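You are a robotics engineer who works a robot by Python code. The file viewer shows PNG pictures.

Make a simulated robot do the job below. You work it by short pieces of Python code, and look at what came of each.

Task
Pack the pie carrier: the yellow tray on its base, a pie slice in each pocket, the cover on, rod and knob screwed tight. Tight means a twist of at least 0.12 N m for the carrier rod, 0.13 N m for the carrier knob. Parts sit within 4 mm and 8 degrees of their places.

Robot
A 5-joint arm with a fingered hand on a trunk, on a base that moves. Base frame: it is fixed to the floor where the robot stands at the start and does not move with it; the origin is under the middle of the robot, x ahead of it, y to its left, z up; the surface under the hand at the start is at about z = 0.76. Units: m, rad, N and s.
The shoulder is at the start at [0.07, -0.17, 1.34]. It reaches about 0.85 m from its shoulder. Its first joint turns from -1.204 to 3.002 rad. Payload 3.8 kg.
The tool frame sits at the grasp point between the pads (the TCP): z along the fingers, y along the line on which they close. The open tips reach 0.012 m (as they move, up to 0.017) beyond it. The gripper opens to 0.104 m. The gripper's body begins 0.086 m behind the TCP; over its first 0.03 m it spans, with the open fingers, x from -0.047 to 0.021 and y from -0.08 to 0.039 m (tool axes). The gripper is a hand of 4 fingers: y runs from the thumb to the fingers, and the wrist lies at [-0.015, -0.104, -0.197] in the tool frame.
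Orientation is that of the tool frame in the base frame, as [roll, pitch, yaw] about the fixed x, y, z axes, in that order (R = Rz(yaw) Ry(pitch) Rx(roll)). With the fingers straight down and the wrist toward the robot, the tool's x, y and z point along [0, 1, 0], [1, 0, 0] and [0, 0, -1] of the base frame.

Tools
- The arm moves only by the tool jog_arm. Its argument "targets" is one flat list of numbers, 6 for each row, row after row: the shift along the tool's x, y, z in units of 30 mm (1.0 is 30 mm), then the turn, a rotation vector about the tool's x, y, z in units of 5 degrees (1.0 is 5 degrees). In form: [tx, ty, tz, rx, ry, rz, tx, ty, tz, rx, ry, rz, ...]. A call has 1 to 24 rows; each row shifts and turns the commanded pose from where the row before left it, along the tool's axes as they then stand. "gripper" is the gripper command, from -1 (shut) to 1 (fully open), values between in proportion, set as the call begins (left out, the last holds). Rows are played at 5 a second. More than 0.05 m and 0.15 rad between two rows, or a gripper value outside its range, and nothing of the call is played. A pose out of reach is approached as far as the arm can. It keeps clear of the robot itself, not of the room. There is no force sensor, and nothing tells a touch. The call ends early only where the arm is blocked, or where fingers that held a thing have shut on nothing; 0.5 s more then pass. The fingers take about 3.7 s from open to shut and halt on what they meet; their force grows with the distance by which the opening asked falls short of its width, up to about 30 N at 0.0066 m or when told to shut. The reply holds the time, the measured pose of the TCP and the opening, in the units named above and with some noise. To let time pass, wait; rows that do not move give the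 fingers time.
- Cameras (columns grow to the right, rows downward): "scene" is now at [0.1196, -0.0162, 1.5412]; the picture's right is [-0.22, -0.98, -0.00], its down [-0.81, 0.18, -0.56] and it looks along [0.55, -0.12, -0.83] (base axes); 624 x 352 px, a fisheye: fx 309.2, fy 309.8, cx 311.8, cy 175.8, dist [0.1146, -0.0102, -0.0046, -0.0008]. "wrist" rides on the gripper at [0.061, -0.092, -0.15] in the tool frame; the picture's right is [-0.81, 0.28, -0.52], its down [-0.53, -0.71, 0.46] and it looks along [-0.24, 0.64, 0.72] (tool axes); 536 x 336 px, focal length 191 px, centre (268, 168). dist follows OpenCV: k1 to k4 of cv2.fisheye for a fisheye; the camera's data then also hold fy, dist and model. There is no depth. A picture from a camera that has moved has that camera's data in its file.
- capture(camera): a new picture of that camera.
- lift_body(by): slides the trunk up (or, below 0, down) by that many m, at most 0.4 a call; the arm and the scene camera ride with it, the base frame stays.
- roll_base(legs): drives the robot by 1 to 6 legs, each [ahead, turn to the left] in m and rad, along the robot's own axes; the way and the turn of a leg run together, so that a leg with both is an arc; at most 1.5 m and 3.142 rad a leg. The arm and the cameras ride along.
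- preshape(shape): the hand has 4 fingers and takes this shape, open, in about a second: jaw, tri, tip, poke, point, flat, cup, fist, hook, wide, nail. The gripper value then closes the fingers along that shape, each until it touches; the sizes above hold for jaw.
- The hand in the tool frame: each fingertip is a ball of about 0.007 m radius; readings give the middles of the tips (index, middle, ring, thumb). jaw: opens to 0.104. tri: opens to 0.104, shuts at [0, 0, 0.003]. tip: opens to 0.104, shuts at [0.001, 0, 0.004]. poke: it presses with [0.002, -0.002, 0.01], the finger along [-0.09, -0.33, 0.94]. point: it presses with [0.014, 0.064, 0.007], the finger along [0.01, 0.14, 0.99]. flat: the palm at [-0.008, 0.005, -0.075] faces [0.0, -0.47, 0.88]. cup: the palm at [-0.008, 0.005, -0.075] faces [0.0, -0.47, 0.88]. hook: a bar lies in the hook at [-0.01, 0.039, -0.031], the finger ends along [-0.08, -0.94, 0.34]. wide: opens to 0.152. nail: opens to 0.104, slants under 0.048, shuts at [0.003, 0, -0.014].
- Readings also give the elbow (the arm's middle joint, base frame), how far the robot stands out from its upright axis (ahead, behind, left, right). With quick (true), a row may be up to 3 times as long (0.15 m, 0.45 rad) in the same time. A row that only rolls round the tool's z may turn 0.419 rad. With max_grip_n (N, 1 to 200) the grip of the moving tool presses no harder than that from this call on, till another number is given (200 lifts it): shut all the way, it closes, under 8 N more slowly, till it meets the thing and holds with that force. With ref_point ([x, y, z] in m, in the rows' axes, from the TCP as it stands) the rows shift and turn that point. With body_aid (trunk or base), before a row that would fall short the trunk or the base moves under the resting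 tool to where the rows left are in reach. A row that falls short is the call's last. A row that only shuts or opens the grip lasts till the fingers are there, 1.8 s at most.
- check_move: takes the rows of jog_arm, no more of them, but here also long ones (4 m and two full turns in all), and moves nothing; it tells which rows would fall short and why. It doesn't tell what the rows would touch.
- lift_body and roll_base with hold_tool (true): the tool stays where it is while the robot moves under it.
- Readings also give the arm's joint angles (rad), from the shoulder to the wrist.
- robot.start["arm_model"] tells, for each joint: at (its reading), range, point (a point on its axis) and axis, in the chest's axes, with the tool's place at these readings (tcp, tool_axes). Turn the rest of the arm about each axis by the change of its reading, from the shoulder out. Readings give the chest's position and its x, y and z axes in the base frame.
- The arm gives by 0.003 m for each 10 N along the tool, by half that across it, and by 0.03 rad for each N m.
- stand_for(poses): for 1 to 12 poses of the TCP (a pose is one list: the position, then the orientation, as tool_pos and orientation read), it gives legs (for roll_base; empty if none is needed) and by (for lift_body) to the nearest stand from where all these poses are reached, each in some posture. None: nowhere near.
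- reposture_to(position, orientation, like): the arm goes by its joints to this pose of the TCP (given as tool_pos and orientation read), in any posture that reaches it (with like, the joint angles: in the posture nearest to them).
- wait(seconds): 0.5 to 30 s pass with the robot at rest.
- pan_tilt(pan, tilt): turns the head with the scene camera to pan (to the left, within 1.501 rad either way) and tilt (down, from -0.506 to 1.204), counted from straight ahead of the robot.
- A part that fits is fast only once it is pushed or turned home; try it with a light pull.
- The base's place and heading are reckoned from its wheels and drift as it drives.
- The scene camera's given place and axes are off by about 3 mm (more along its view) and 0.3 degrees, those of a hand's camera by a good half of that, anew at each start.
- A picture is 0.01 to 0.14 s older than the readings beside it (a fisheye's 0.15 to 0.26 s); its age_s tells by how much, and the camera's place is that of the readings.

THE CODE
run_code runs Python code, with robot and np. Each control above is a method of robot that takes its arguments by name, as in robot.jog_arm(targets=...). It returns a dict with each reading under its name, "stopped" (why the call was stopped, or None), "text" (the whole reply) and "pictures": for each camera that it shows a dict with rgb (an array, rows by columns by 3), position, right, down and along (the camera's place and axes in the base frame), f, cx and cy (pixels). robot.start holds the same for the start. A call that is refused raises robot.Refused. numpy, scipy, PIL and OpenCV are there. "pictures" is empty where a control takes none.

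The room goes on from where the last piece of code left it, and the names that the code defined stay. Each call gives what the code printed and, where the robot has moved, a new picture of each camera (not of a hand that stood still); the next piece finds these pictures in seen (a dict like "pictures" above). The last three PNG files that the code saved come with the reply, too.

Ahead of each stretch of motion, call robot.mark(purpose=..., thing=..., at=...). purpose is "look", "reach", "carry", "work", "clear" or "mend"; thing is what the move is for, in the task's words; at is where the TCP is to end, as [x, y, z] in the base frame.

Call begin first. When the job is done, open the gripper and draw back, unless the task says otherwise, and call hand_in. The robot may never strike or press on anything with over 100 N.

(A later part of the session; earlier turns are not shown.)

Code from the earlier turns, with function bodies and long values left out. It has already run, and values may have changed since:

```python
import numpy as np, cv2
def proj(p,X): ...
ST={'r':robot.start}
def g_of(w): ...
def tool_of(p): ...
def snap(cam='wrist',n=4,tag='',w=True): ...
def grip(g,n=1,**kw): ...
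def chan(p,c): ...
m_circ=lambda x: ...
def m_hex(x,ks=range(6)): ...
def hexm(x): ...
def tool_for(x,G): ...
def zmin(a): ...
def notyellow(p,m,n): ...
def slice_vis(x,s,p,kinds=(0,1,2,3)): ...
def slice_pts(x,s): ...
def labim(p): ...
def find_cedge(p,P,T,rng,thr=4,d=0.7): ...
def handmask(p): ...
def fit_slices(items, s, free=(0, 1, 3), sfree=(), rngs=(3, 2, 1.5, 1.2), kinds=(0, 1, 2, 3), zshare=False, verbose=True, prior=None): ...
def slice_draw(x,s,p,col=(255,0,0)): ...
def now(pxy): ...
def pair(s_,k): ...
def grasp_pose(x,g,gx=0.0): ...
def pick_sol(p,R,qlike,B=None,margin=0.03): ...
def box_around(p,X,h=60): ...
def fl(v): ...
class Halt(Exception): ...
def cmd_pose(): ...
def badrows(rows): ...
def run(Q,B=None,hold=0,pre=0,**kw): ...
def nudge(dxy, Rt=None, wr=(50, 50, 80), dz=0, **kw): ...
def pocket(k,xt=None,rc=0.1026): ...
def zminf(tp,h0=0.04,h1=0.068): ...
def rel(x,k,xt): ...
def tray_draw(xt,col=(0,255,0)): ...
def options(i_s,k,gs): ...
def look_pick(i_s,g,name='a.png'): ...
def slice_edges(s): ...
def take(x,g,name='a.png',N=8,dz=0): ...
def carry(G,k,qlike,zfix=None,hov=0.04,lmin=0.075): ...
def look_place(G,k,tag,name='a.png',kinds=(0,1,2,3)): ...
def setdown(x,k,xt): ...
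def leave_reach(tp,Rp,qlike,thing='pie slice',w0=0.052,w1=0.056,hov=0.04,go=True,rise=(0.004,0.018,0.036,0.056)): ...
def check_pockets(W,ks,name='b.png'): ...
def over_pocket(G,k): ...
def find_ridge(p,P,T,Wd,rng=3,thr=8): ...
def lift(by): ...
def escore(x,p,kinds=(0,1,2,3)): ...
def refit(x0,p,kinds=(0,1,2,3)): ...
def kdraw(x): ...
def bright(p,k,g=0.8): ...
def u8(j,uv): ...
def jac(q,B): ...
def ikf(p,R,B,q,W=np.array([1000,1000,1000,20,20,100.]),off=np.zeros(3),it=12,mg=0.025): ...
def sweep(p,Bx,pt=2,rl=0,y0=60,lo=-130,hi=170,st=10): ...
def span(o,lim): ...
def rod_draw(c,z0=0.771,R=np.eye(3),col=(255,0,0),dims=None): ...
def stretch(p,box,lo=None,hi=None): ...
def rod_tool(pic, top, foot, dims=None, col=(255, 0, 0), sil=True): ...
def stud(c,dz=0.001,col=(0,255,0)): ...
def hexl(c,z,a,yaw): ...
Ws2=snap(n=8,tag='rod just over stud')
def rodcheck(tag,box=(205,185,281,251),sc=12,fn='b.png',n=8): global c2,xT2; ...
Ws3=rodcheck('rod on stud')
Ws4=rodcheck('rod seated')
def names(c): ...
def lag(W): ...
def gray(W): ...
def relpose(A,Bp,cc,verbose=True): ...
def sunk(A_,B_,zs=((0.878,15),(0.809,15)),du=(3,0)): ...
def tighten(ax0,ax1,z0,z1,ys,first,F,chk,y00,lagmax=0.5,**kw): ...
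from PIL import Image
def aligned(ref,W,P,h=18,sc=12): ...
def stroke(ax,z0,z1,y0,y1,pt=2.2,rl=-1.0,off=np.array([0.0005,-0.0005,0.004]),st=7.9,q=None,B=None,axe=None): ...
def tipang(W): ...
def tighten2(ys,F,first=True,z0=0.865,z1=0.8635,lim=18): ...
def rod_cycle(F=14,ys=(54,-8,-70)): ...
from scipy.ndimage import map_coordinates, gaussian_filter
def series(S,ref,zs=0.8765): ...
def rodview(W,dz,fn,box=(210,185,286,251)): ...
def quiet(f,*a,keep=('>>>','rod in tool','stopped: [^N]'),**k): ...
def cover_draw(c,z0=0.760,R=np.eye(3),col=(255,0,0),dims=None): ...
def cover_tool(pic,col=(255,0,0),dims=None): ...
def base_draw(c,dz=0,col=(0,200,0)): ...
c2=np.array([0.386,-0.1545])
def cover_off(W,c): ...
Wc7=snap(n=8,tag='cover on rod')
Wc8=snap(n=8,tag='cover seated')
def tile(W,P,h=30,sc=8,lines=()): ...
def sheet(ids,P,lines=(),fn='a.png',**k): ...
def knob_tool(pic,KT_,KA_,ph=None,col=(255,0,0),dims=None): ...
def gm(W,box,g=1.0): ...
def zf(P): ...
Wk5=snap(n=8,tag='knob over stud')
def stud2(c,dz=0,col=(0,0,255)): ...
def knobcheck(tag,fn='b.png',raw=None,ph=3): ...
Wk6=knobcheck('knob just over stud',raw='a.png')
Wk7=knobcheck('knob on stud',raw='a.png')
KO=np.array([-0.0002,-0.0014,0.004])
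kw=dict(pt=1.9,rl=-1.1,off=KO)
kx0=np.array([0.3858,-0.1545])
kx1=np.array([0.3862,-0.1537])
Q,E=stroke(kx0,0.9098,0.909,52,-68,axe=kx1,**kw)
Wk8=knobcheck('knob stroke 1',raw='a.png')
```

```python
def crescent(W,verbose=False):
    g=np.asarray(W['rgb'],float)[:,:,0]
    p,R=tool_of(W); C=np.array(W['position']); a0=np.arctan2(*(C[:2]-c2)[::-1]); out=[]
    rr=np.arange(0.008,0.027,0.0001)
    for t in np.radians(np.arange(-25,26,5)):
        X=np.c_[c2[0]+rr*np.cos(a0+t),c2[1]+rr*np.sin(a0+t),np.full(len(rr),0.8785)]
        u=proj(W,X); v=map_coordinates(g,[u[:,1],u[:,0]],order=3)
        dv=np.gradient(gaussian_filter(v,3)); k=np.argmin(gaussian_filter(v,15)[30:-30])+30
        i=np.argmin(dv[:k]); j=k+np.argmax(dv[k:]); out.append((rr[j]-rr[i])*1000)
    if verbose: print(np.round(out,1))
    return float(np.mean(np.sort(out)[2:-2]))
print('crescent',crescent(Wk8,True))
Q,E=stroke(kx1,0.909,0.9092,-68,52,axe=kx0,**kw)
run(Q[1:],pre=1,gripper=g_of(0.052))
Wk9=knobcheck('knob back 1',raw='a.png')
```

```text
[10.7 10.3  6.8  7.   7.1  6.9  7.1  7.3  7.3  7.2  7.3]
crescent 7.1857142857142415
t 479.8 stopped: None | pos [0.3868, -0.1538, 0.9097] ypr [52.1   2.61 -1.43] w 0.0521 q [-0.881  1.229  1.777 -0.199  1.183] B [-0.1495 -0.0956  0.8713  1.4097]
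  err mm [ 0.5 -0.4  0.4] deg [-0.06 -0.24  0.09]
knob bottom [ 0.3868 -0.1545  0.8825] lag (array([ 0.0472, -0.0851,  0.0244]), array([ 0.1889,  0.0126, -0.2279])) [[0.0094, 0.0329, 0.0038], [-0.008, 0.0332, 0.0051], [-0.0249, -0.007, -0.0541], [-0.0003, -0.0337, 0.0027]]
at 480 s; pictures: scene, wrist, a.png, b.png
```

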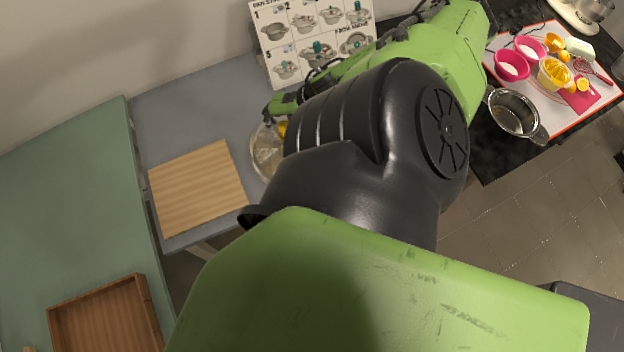

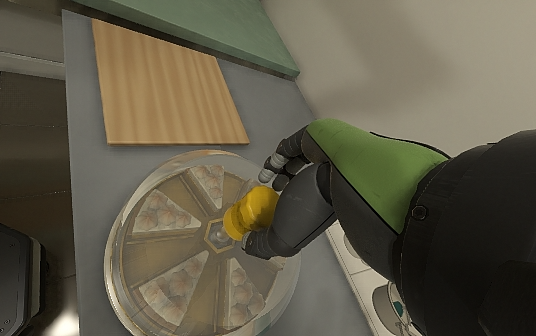

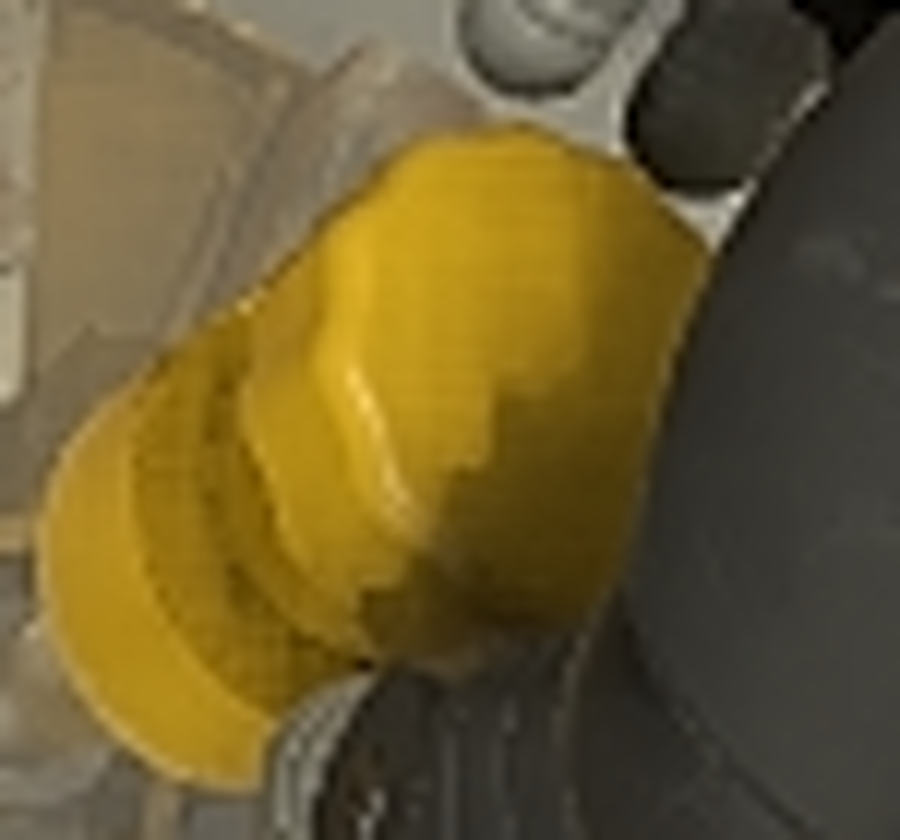

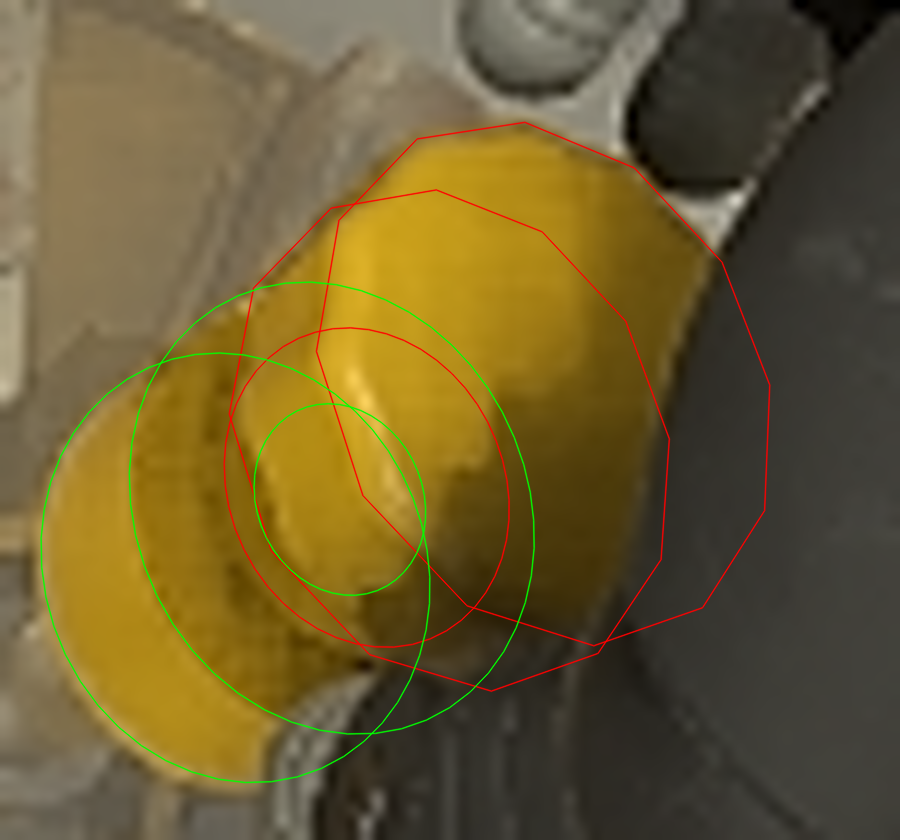

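```python
KEND=[Wk8]; KBACK=[Wk9]; kz=0.9092
def knob_fwd(F=10):
    global kz
    Q,E=stroke(kx0,kz,kz-0.0005,52,-68,axe=kx1,**kw)
    quiet(run,Q[1:],pre=1,gripper=-1,max_grip_n=F); T0=np.array(ST['r']['fingertips'])[[0,1,3],0]*1000
    W=quiet(knobcheck,'knob end',fn='b.png'); KEND.append(W); l=lag(W); T=np.array(W['r']['fingertips'])[[0,1,3],0]*1000
    drag=lambda T:(T[0]+T[1])/2-T[2]
    print(len(KEND),'crescent',round(crescent(W),2),'lag',np.round(l[0],2),np.round(l[1],1),'drag',round(drag(T0),1),round(drag(T),1),T0,'w',W['r']['width'])
    kz-=0.0003
    return (drag(T0)+drag(T))/2>1.8 or l[0][2]>0.45
def knob_back():
    Q,E=stroke(kx1,kz-0.0002,kz,-68,52,axe=kx0,**kw)
    quiet(run,Q[1:],pre=1,gripper=g_of(0.052))
    KBACK.append(quiet(knobcheck,'knob back',fn='a.png'))
st=knob_fwd()
if not st: knob_back(); st=knob_fwd()
```

```text
2 crescent 6.94 lag [ 0.16 -0.08 -0.19] [-0.6 -1.6 -0.1] drag -0.2 -0.2 [  9.3 -10.1  -0.2] w 0.0339
3 crescent 6.81 lag [0.11 0.34 0.04] [1.2 0.2 0.3] drag 0.2 0.2 [ 8.4 -8.8 -0.4] w 0.0345
at 494 s; pictures: scene, wrist, a.png, b.png
```

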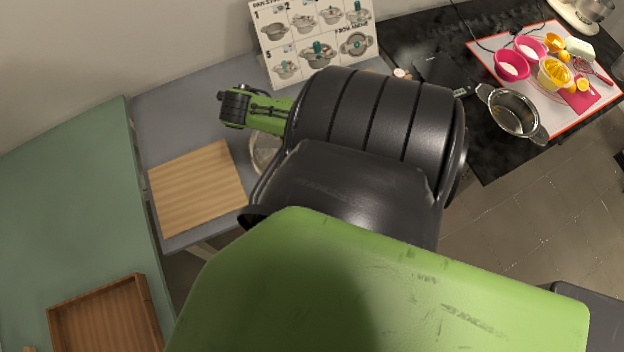

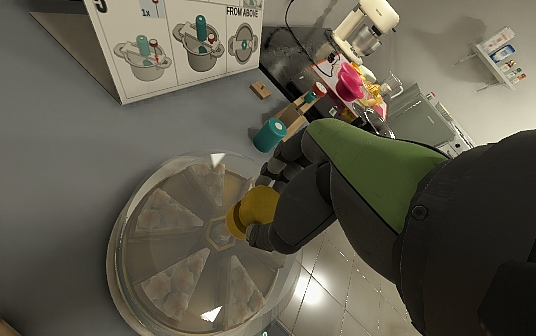

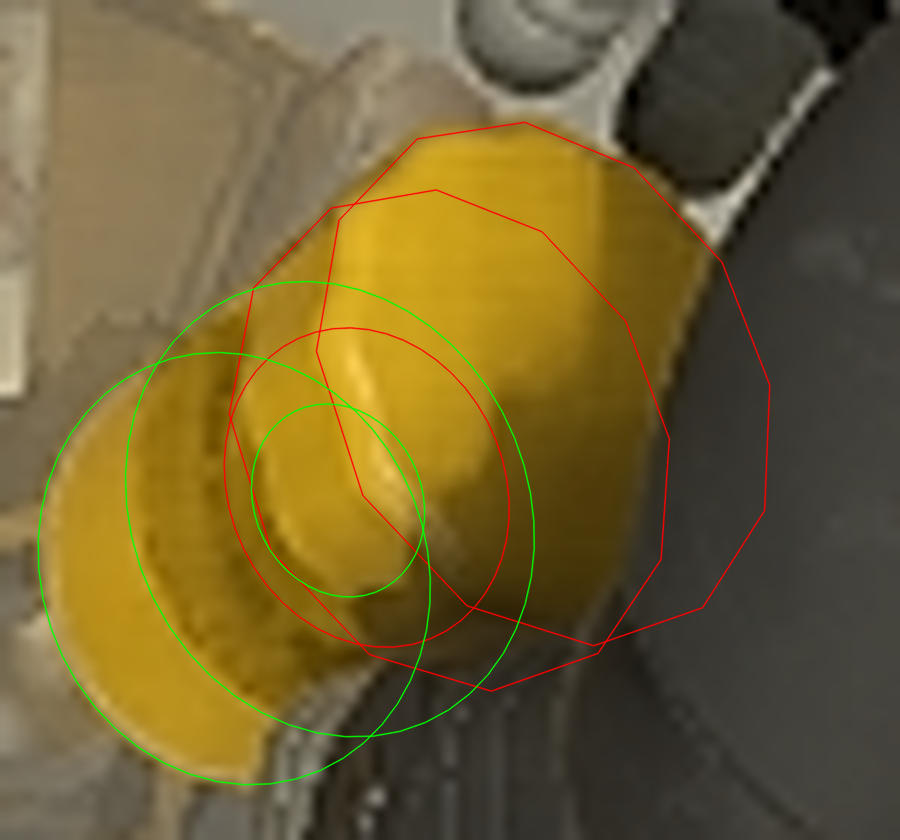

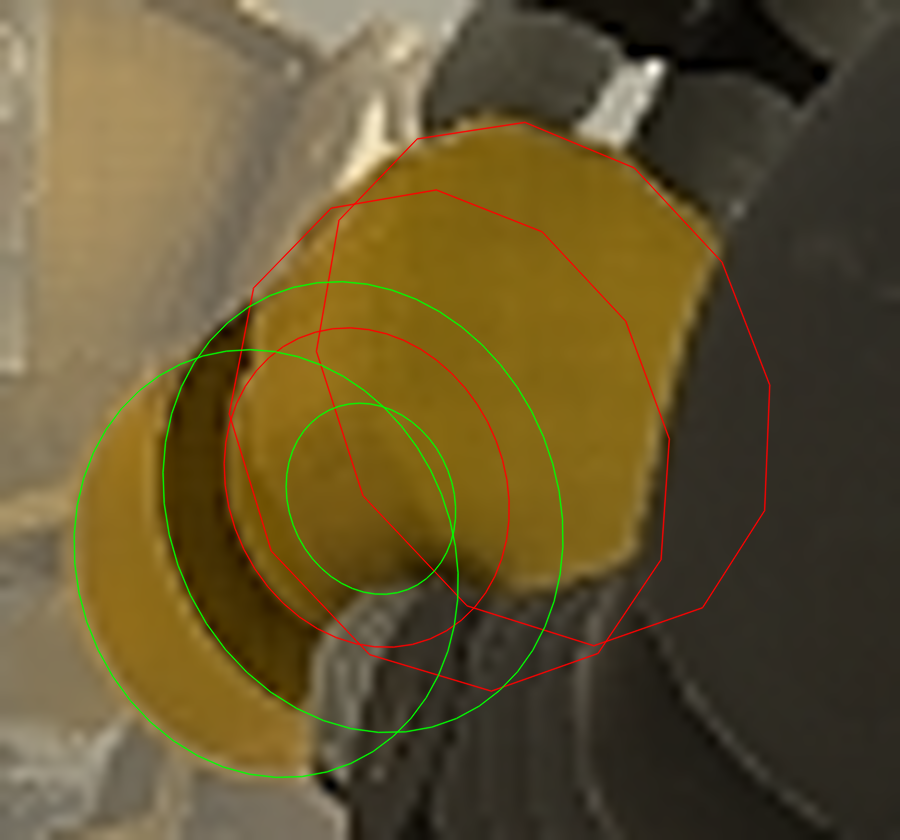

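```python
for k in range(4):
    knob_back(); st=knob_fwd()
    if st: break
```

```text
4 crescent 6.66 lag [0.14 0.   0.03] [ 0.1 -1.9  1.3] drag -0.6 -0.6 [ 8.5 -9.4  0.1] w 0.0337
5 crescent 6.37 lag [-0.09  0.07  0.27] [ 0.3 -1.2 -0.3] drag 1.4 1.4 [ 8.8 -8.7 -1.3] w 0.0333
6 crescent 6.34 lag [ 0.05 -0.01 -0.25] [ 1.  -0.3  0.9] drag 0.8 0.8 [ 8.7 -8.2 -0.6] w 0.0341
7 crescent 6.17 lag [-0.11  0.08  0.06] [-0.  -0.7  2.1] drag -0.4 -0.4 [ 8.7 -8.1  0.7] w 0.0338
at 529 s; pictures: scene, wrist, a.png, b.png
```

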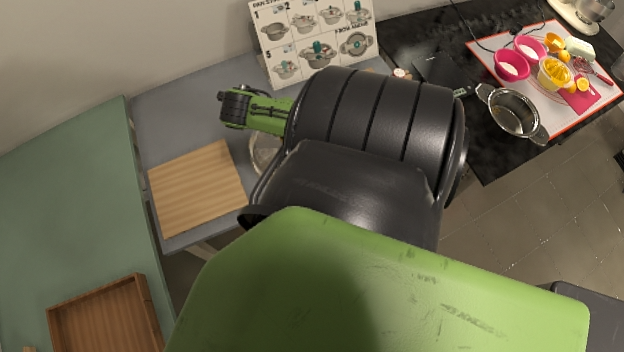

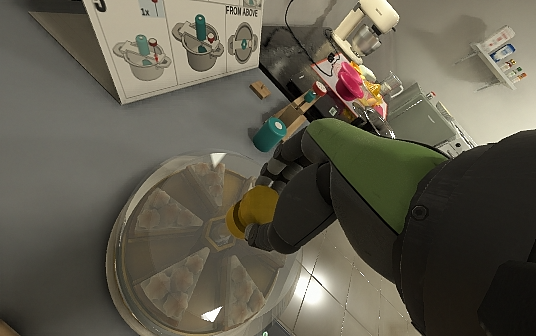

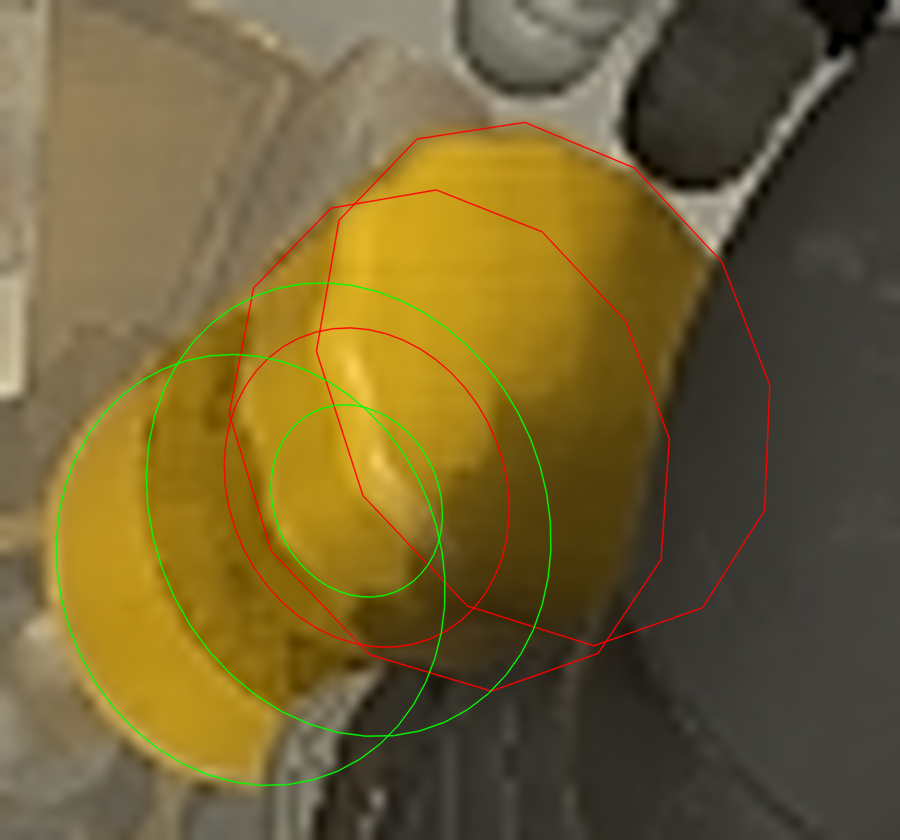

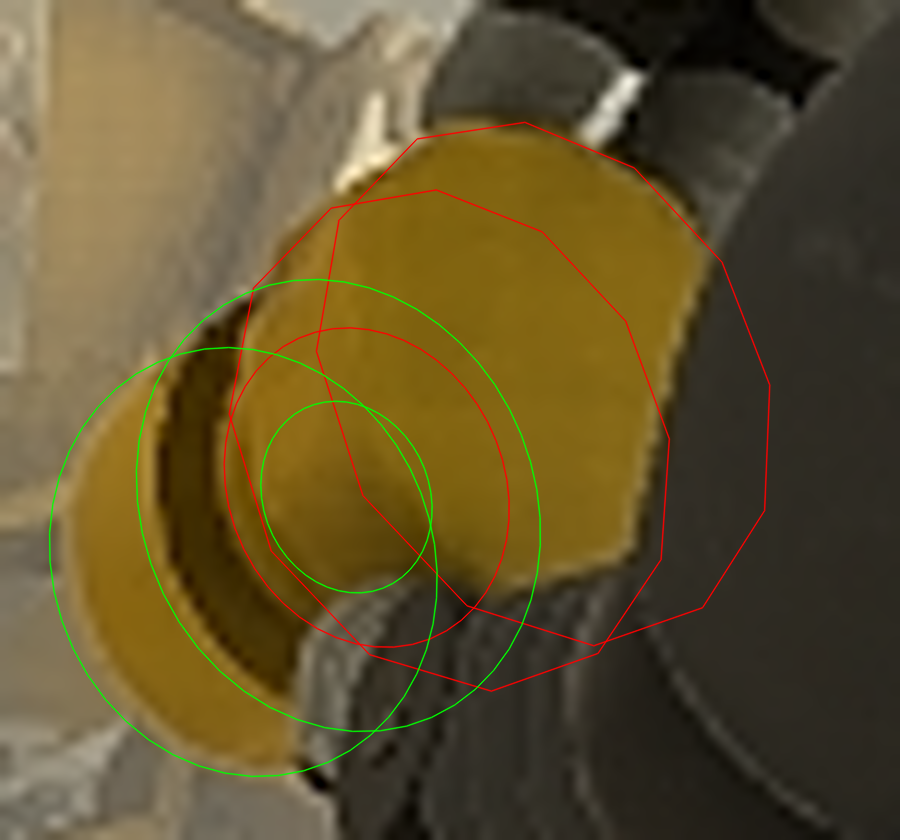

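```python
for k in range(3):
    knob_back(); st=knob_fwd()
    if st or crescent(KEND[-3])-crescent(KEND[-1])<0.12: break
```

```text
8 crescent 5.8 lag [-0.06  0.1  -0.3 ] [0.  0.5 0.2] drag -0.2 0.4 [ 9.4 -9.   0.4] w 0.0331
9 crescent 5.84 lag [-0.07  0.   -0.24] [ 0.9 -0.3  1.2] drag 0.7 1.0 [10.5 -9.8 -0.3] w 0.0324
10 crescent 8.24 lag [-0.19  0.07 -0.14] [ 0.8 -0.7 -0. ] drag 1.4 1.4 [ 8.8 -9.  -1.5] w 0.0328
at 555 s; pictures: scene, wrist, a.png, b.png
```

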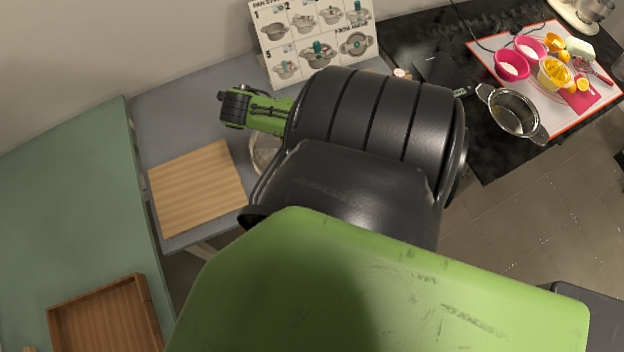

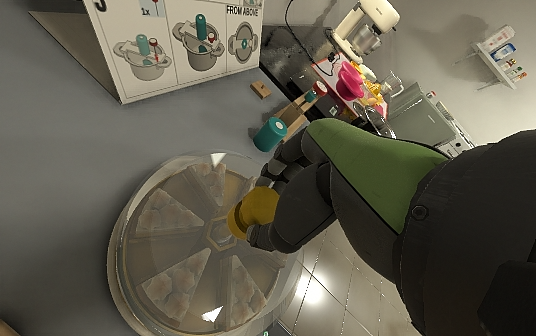

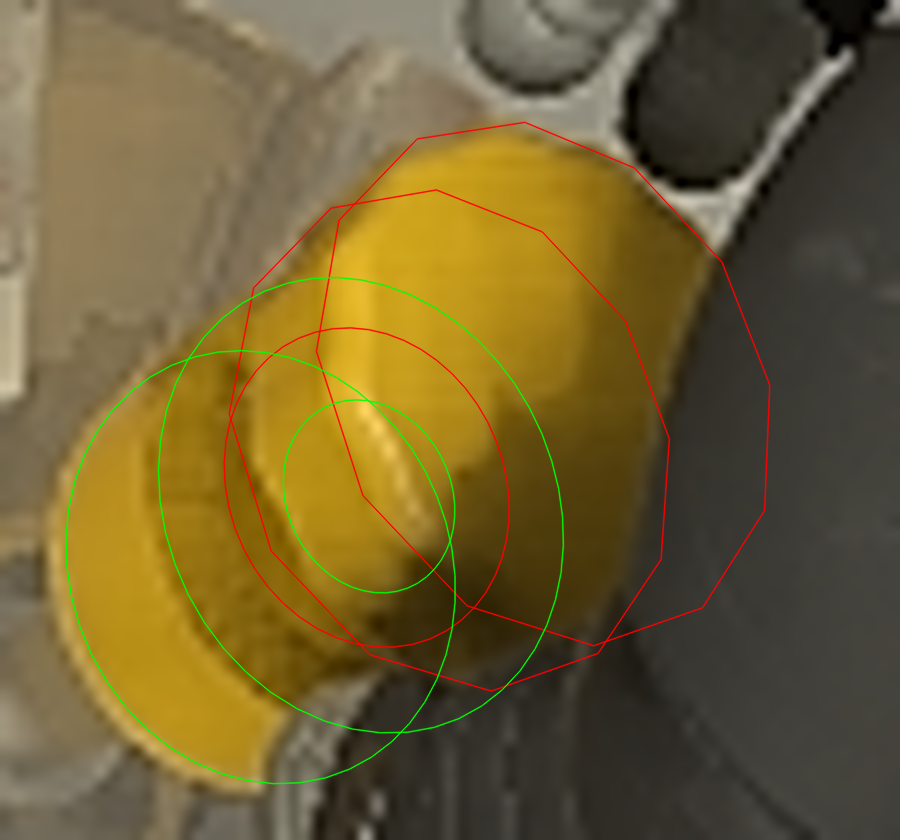

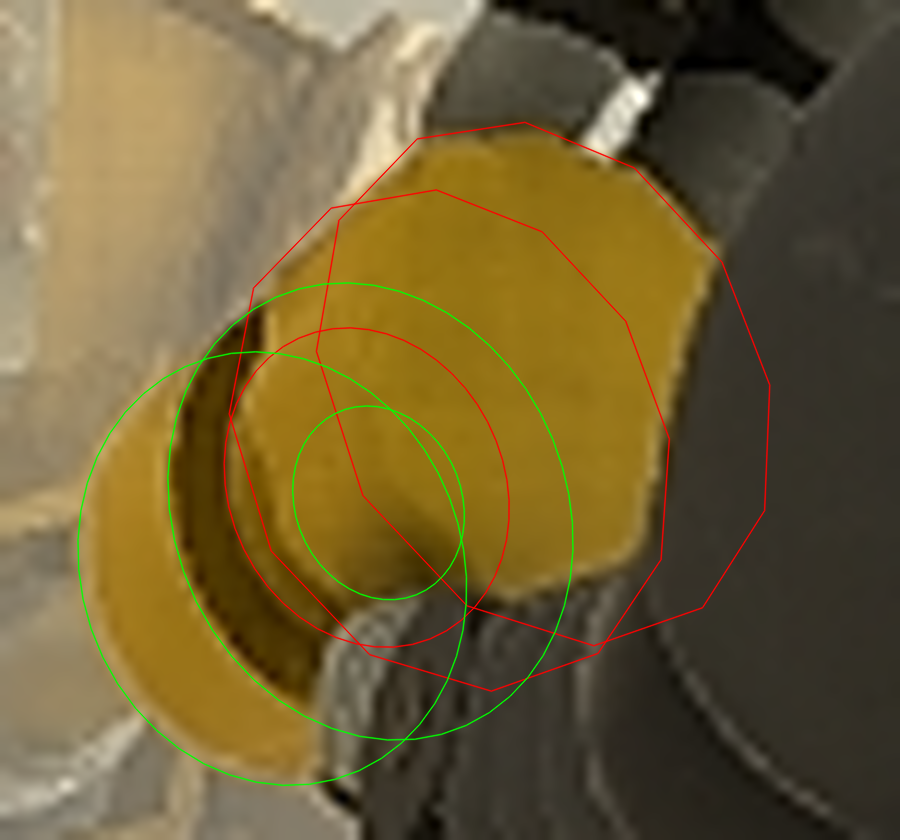

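```python
def profile(W):
    g=np.asarray(W['rgb'],float)[:,:,0]
    C=np.array(W['position']); a0=np.arctan2(*(C[:2]-c2)[::-1]); out=[]
    rr=np.arange(0.004,0.029,0.0001)
    for t in np.radians(np.arange(-10,26,5)):
        X=np.c_[c2[0]+rr*np.cos(a0+t),c2[1]+rr*np.sin(a0+t),np.full(len(rr),0.8785)]
        u=proj(W,X); v=map_coordinates(g,[u[:,1],u[:,0]],order=3)
        dv=np.gradient(gaussian_filter(v,5)); j=120+np.argmax(dv[120:200]); out.append(v[j-115:j+30]/v[j+15:j+30].mean())
    return np.mean(out,0)
def crescent(W):
    v=profile(W); dv=np.gradient(gaussian_filter(v,2)); k=35+np.argmin(dv[35:85]); return (115-k)*0.1
for W in KEND: print(round(crescent(W),2),np.round(profile(W)[::8],2).tolist())
Pk=np.r_[c2,0.895]
T=[aligned(KBACK[4],W,Pk,h=30,sc=5) for W in KBACK]
Image.fromarray(np.vstack([np.hstack(T[:4]),np.hstack(T[5:9])])).save('a.png')
```

```text
7.1 [0.88, 0.82, 0.78, 0.77, 0.84, 0.77, 0.47, 0.4, 0.47, 0.49, 0.52, 0.55, 0.57, 0.54, 0.66, 1.0, 1.04, 1.0, 1.0]
7.1 [0.84, 0.83, 0.82, 0.82, 0.87, 0.83, 0.49, 0.4, 0.46, 0.48, 0.5, 0.52, 0.55, 0.5, 0.63, 1.0, 1.04, 0.99, 1.0]
6.9 [0.81, 0.78, 0.77, 0.76, 0.8, 0.82, 0.56, 0.4, 0.45, 0.48, 0.5, 0.52, 0.54, 0.49, 0.61, 1.03, 1.05, 0.99, 1.0]
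6.7 [0.85, 0.81, 0.76, 0.75, 0.8, 0.83, 0.61, 0.41, 0.45, 0.48, 0.49, 0.51, 0.53, 0.47, 0.6, 1.01, 1.04, 0.99, 1.0]
6.5 [0.83, 0.76, 0.73, 0.74, 0.76, 0.8, 0.67, 0.44, 0.44, 0.47, 0.48, 0.51, 0.53, 0.46, 0.59, 1.01, 1.03, 0.99, 1.01]
6.5 [0.84, 0.77, 0.7, 0.71, 0.72, 0.77, 0.68, 0.45, 0.44, 0.48, 0.49, 0.51, 0.54, 0.47, 0.61, 1.01, 1.03, 0.99, 1.01]
6.3 [0.83, 0.78, 0.73, 0.72, 0.73, 0.77, 0.71, 0.51, 0.44, 0.47, 0.49, 0.51, 0.53, 0.45, 0.57, 1.01, 1.03, 0.99, 1.01]
5.9 [0.85, 0.84, 0.74, 0.71, 0.71, 0.73, 0.75, 0.59, 0.42, 0.45, 0.47, 0.49, 0.52, 0.46, 0.59, 1.0, 1.05, 0.99, 1.0]
5.9 [0.86, 0.89, 0.83, 0.68, 0.64, 0.68, 0.7, 0.57, 0.44, 0.44, 0.47, 0.49, 0.51, 0.44, 0.59, 1.0, 1.04, 0.99, 1.0]
5.6 [0.89, 0.93, 0.88, 0.7, 0.62, 0.65, 0.69, 0.63, 0.47, 0.44, 0.48, 0.49, 0.5, 0.43, 0.56, 1.01, 1.03, 1.0, 1.0]
at 555 s; pictures: a.png
```

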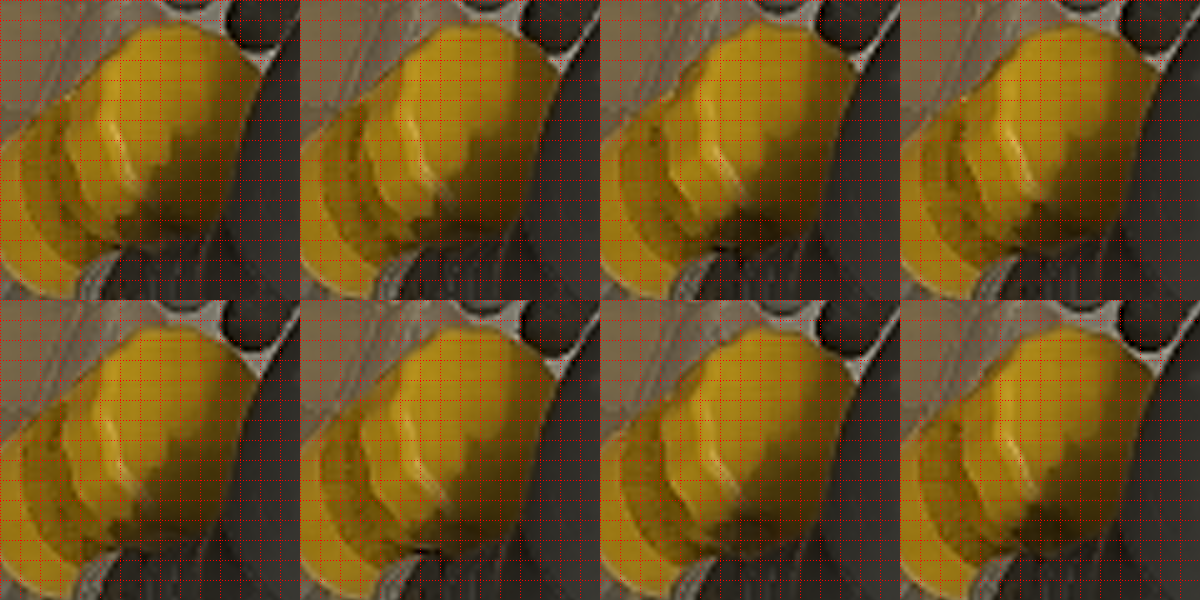

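```python
for k in range(2):
    knob_back(); st=knob_fwd()
    if st: break
```

```text
11 crescent 5.4 lag [-0.14  0.08 -0.07] [ 0.4 -0.5  0.4] drag 1.0 1.0 [ 9.1 -8.2 -0.6] w 0.0317
12 crescent 5.3 lag [-0.05  0.17  0.04] [ 1.7 -0.2 -0.2] drag -0.4 -0.4 [ 9.1 -8.   0.9] w 0.0355
at 572 s; pictures: scene, wrist, a.png, b.png
```

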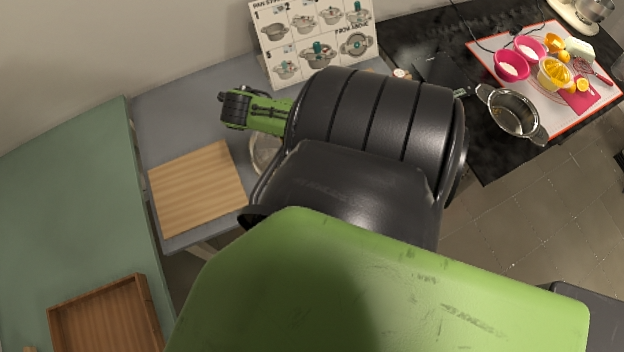

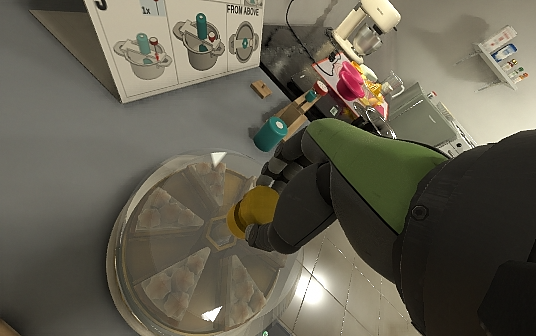

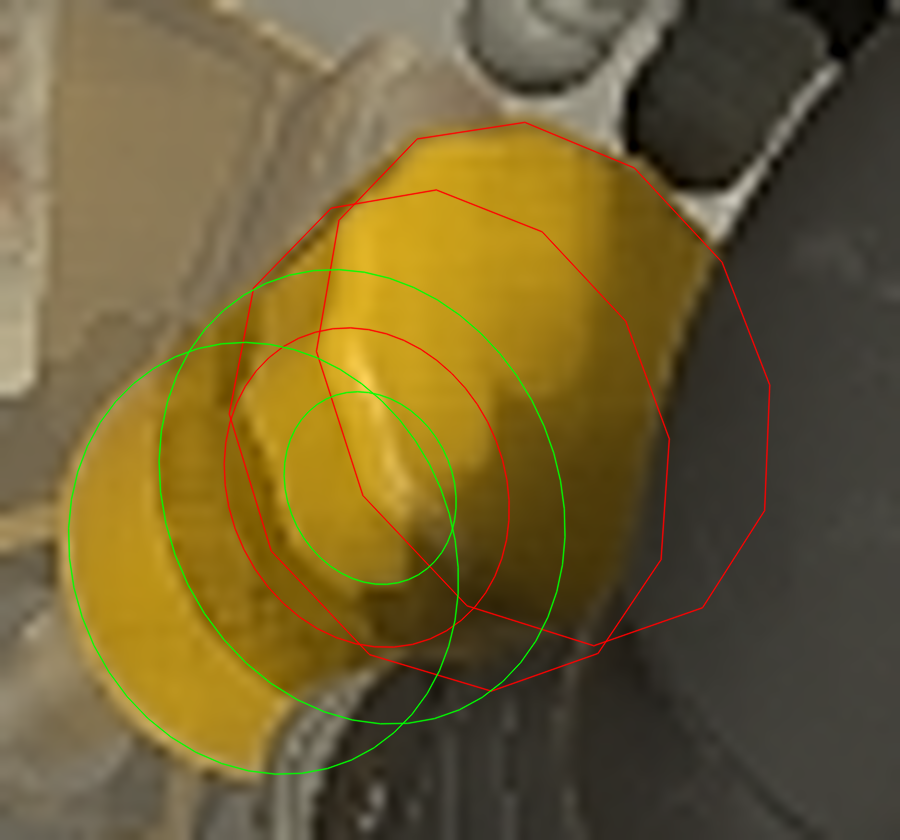

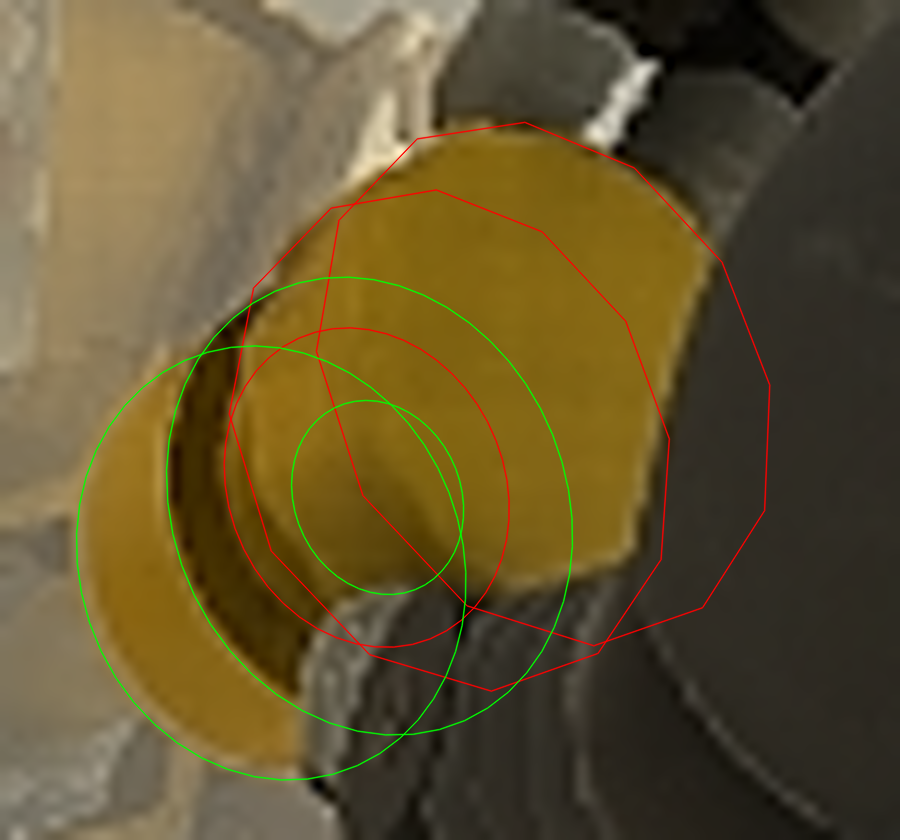

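```python
for k in range(2):
    knob_back(); st=knob_fwd()
    if st: break
```

```text
13 crescent 8.0 lag [ 0.06 -0.18  0.09] [ 1.1  0.4 -0.6] drag 1.5 1.5 [ 8.6 -8.9 -1.7] w 0.0328
14 crescent 8.0 lag [-0.1   0.11 -0.08] [ 0.8 -0.9  1. ] drag 0.3 0.3 [ 9.7 -9.7 -0.3] w 0.031
at 590 s; pictures: scene, wrist, a.png, b.png
```

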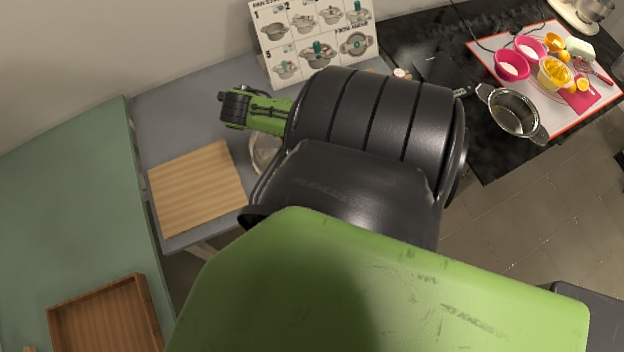

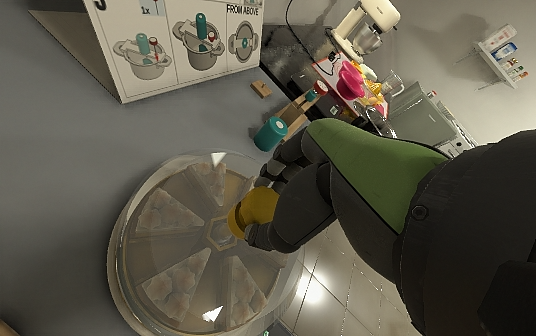

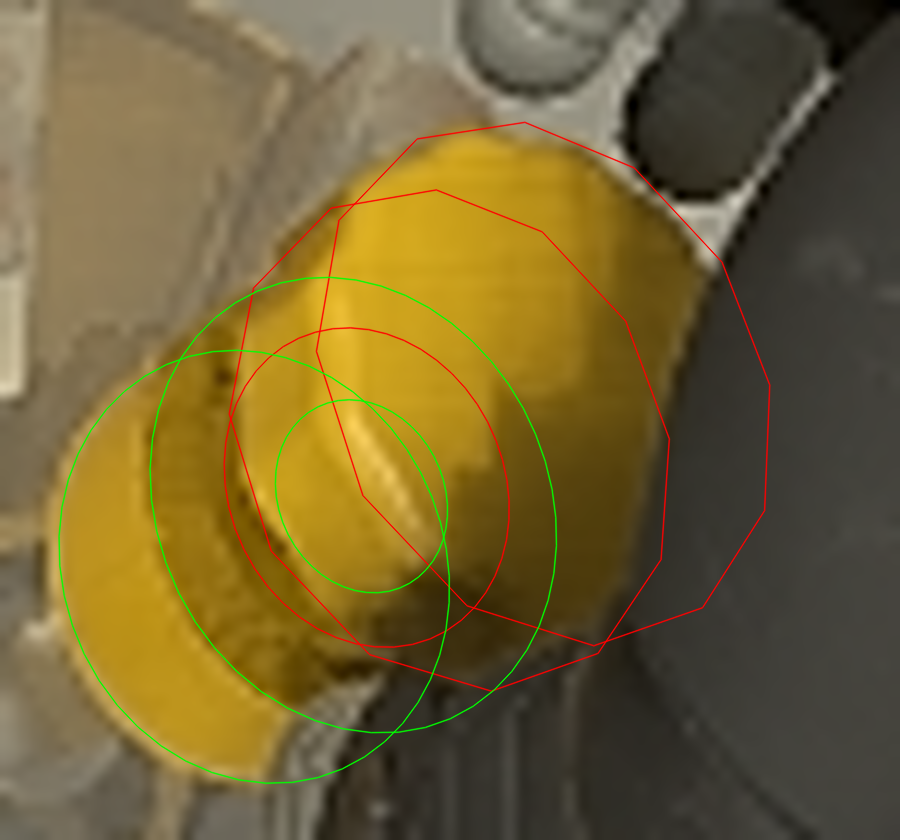

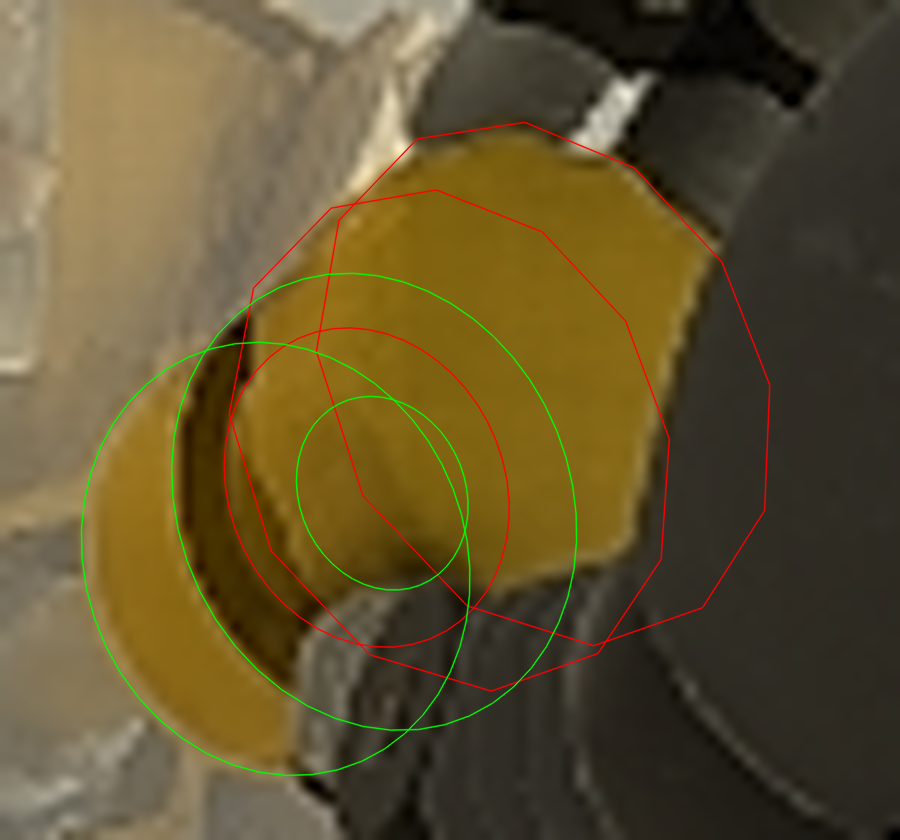

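```python
def crop(W,box=(228,176,290,238),sc=6):
    im=np.asarray(W['rgb'],float)[box[1]:box[3],box[0]:box[2]]; im=np.clip(im*235/np.percentile(im[:,:,0],97),0,255).astype(np.uint8)
    o=np.array(Image.fromarray(im).resize((im.shape[1]*sc,im.shape[0]*sc),Image.BICUBIC)); o[::sc*10,::3]=(255,0,0); o[::3,::sc*10]=(255,0,0); return o
def knob_pieces(ys,F,first=True):
    global kz
    out=[]; drag=lambda T:(T[0]+T[1])/2-T[2]
    if first:
        quiet(grip,-1,1,max_grip_n=F); out.append(snap(n=4,tag='knob closed')); print('closed drag',round(drag(np.array(ST['r']['fingertips'])[[0,1,3],0]*1000),1))
    for a,b in zip(ys[:-1],ys[1:]):
        sa,sb=(52-a)/120,(52-b)/120
        Q,E=stroke(kx0+(kx1-kx0)*sa,kz-0.0005*sa,kz-0.0005*sb,a,b,axe=kx0+(kx1-kx0)*sb,**kw)
        quiet(run,Q[1:],max_grip_n=F); T0=np.array(ST['r']['fingertips'])[[0,1,3],0]*1000
        W=snap(n=4,tag='knob %d'%b); out.append(W); l=lag(W); T=np.array(W['r']['fingertips'])[[0,1,3],0]*1000
        print(b,'lag',np.round(l[0],2),np.round(l[1],1),'drag',round(drag(T0),1),round(drag(T),1),T0,'w',W['r']['width'])
        if (drag(T0)+drag(T))/2>2.0 or l[0][2]>0.5: break
    Image.fromarray(np.hstack([crop(W) for W in out])).save('b.png')
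    return out,b
knob_back()
K15,yl=knob_pieces([52,7,-38,-68],10)
```

```text
closed drag 0.9
7 lag [0.12 0.07 0.26] [-0.   0.7  0.1] drag 0.5 0.5 [ 9.3 -8.8 -0.3] w 0.0319
-38 lag [-0.03 -0.14  0.14] [ 0.5 -0.1  0.4] drag 0.3 0.3 [ 9.3 -8.8 -0.1] w 0.0325
-68 lag [-0.   -0.01 -0.07] [ 0.8 -0.5 -0.1] drag 1.1 1.1 [ 9.3 -8.1 -0.5] w 0.0332
at 603 s; pictures: scene, wrist, a.png, b.png
```

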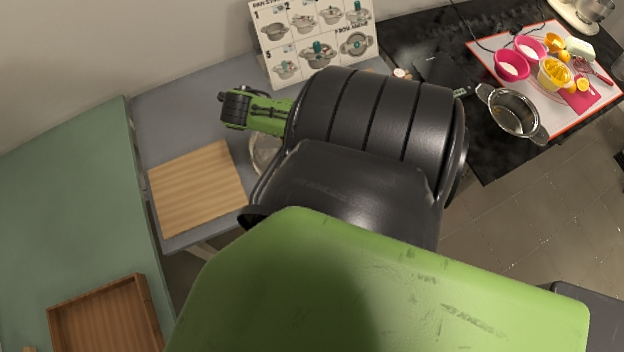

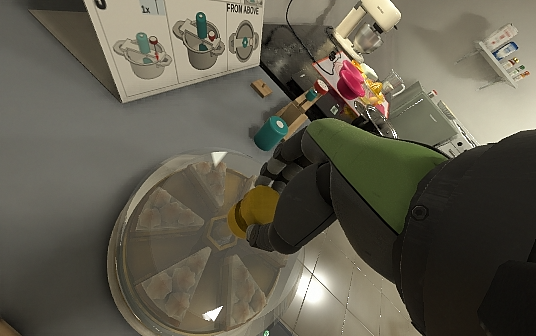

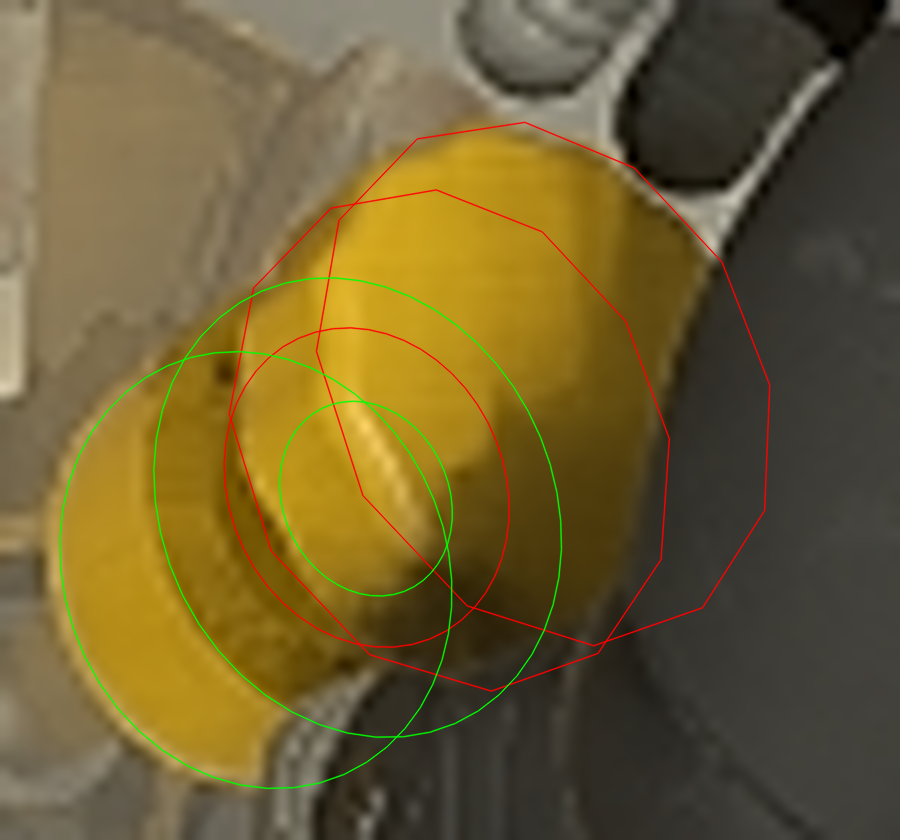

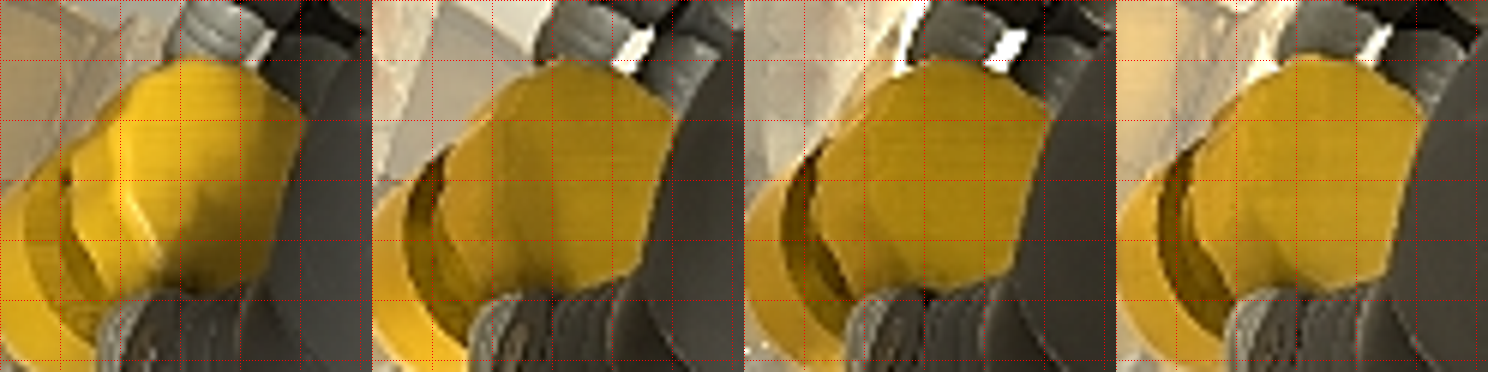

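```python
kz-=0.0003
knob_back()
K16,yl=knob_pieces([52,7,-38,-68],10)
```

```text
closed drag 0.8
7 lag [0.13 0.03 0.45] [ 0.2  2.3 -1.2] drag 2.1 2.1 [ 9.7 -9.4 -1.9] w 0.0321
at 612 s; pictures: scene, wrist, a.png, b.png
```

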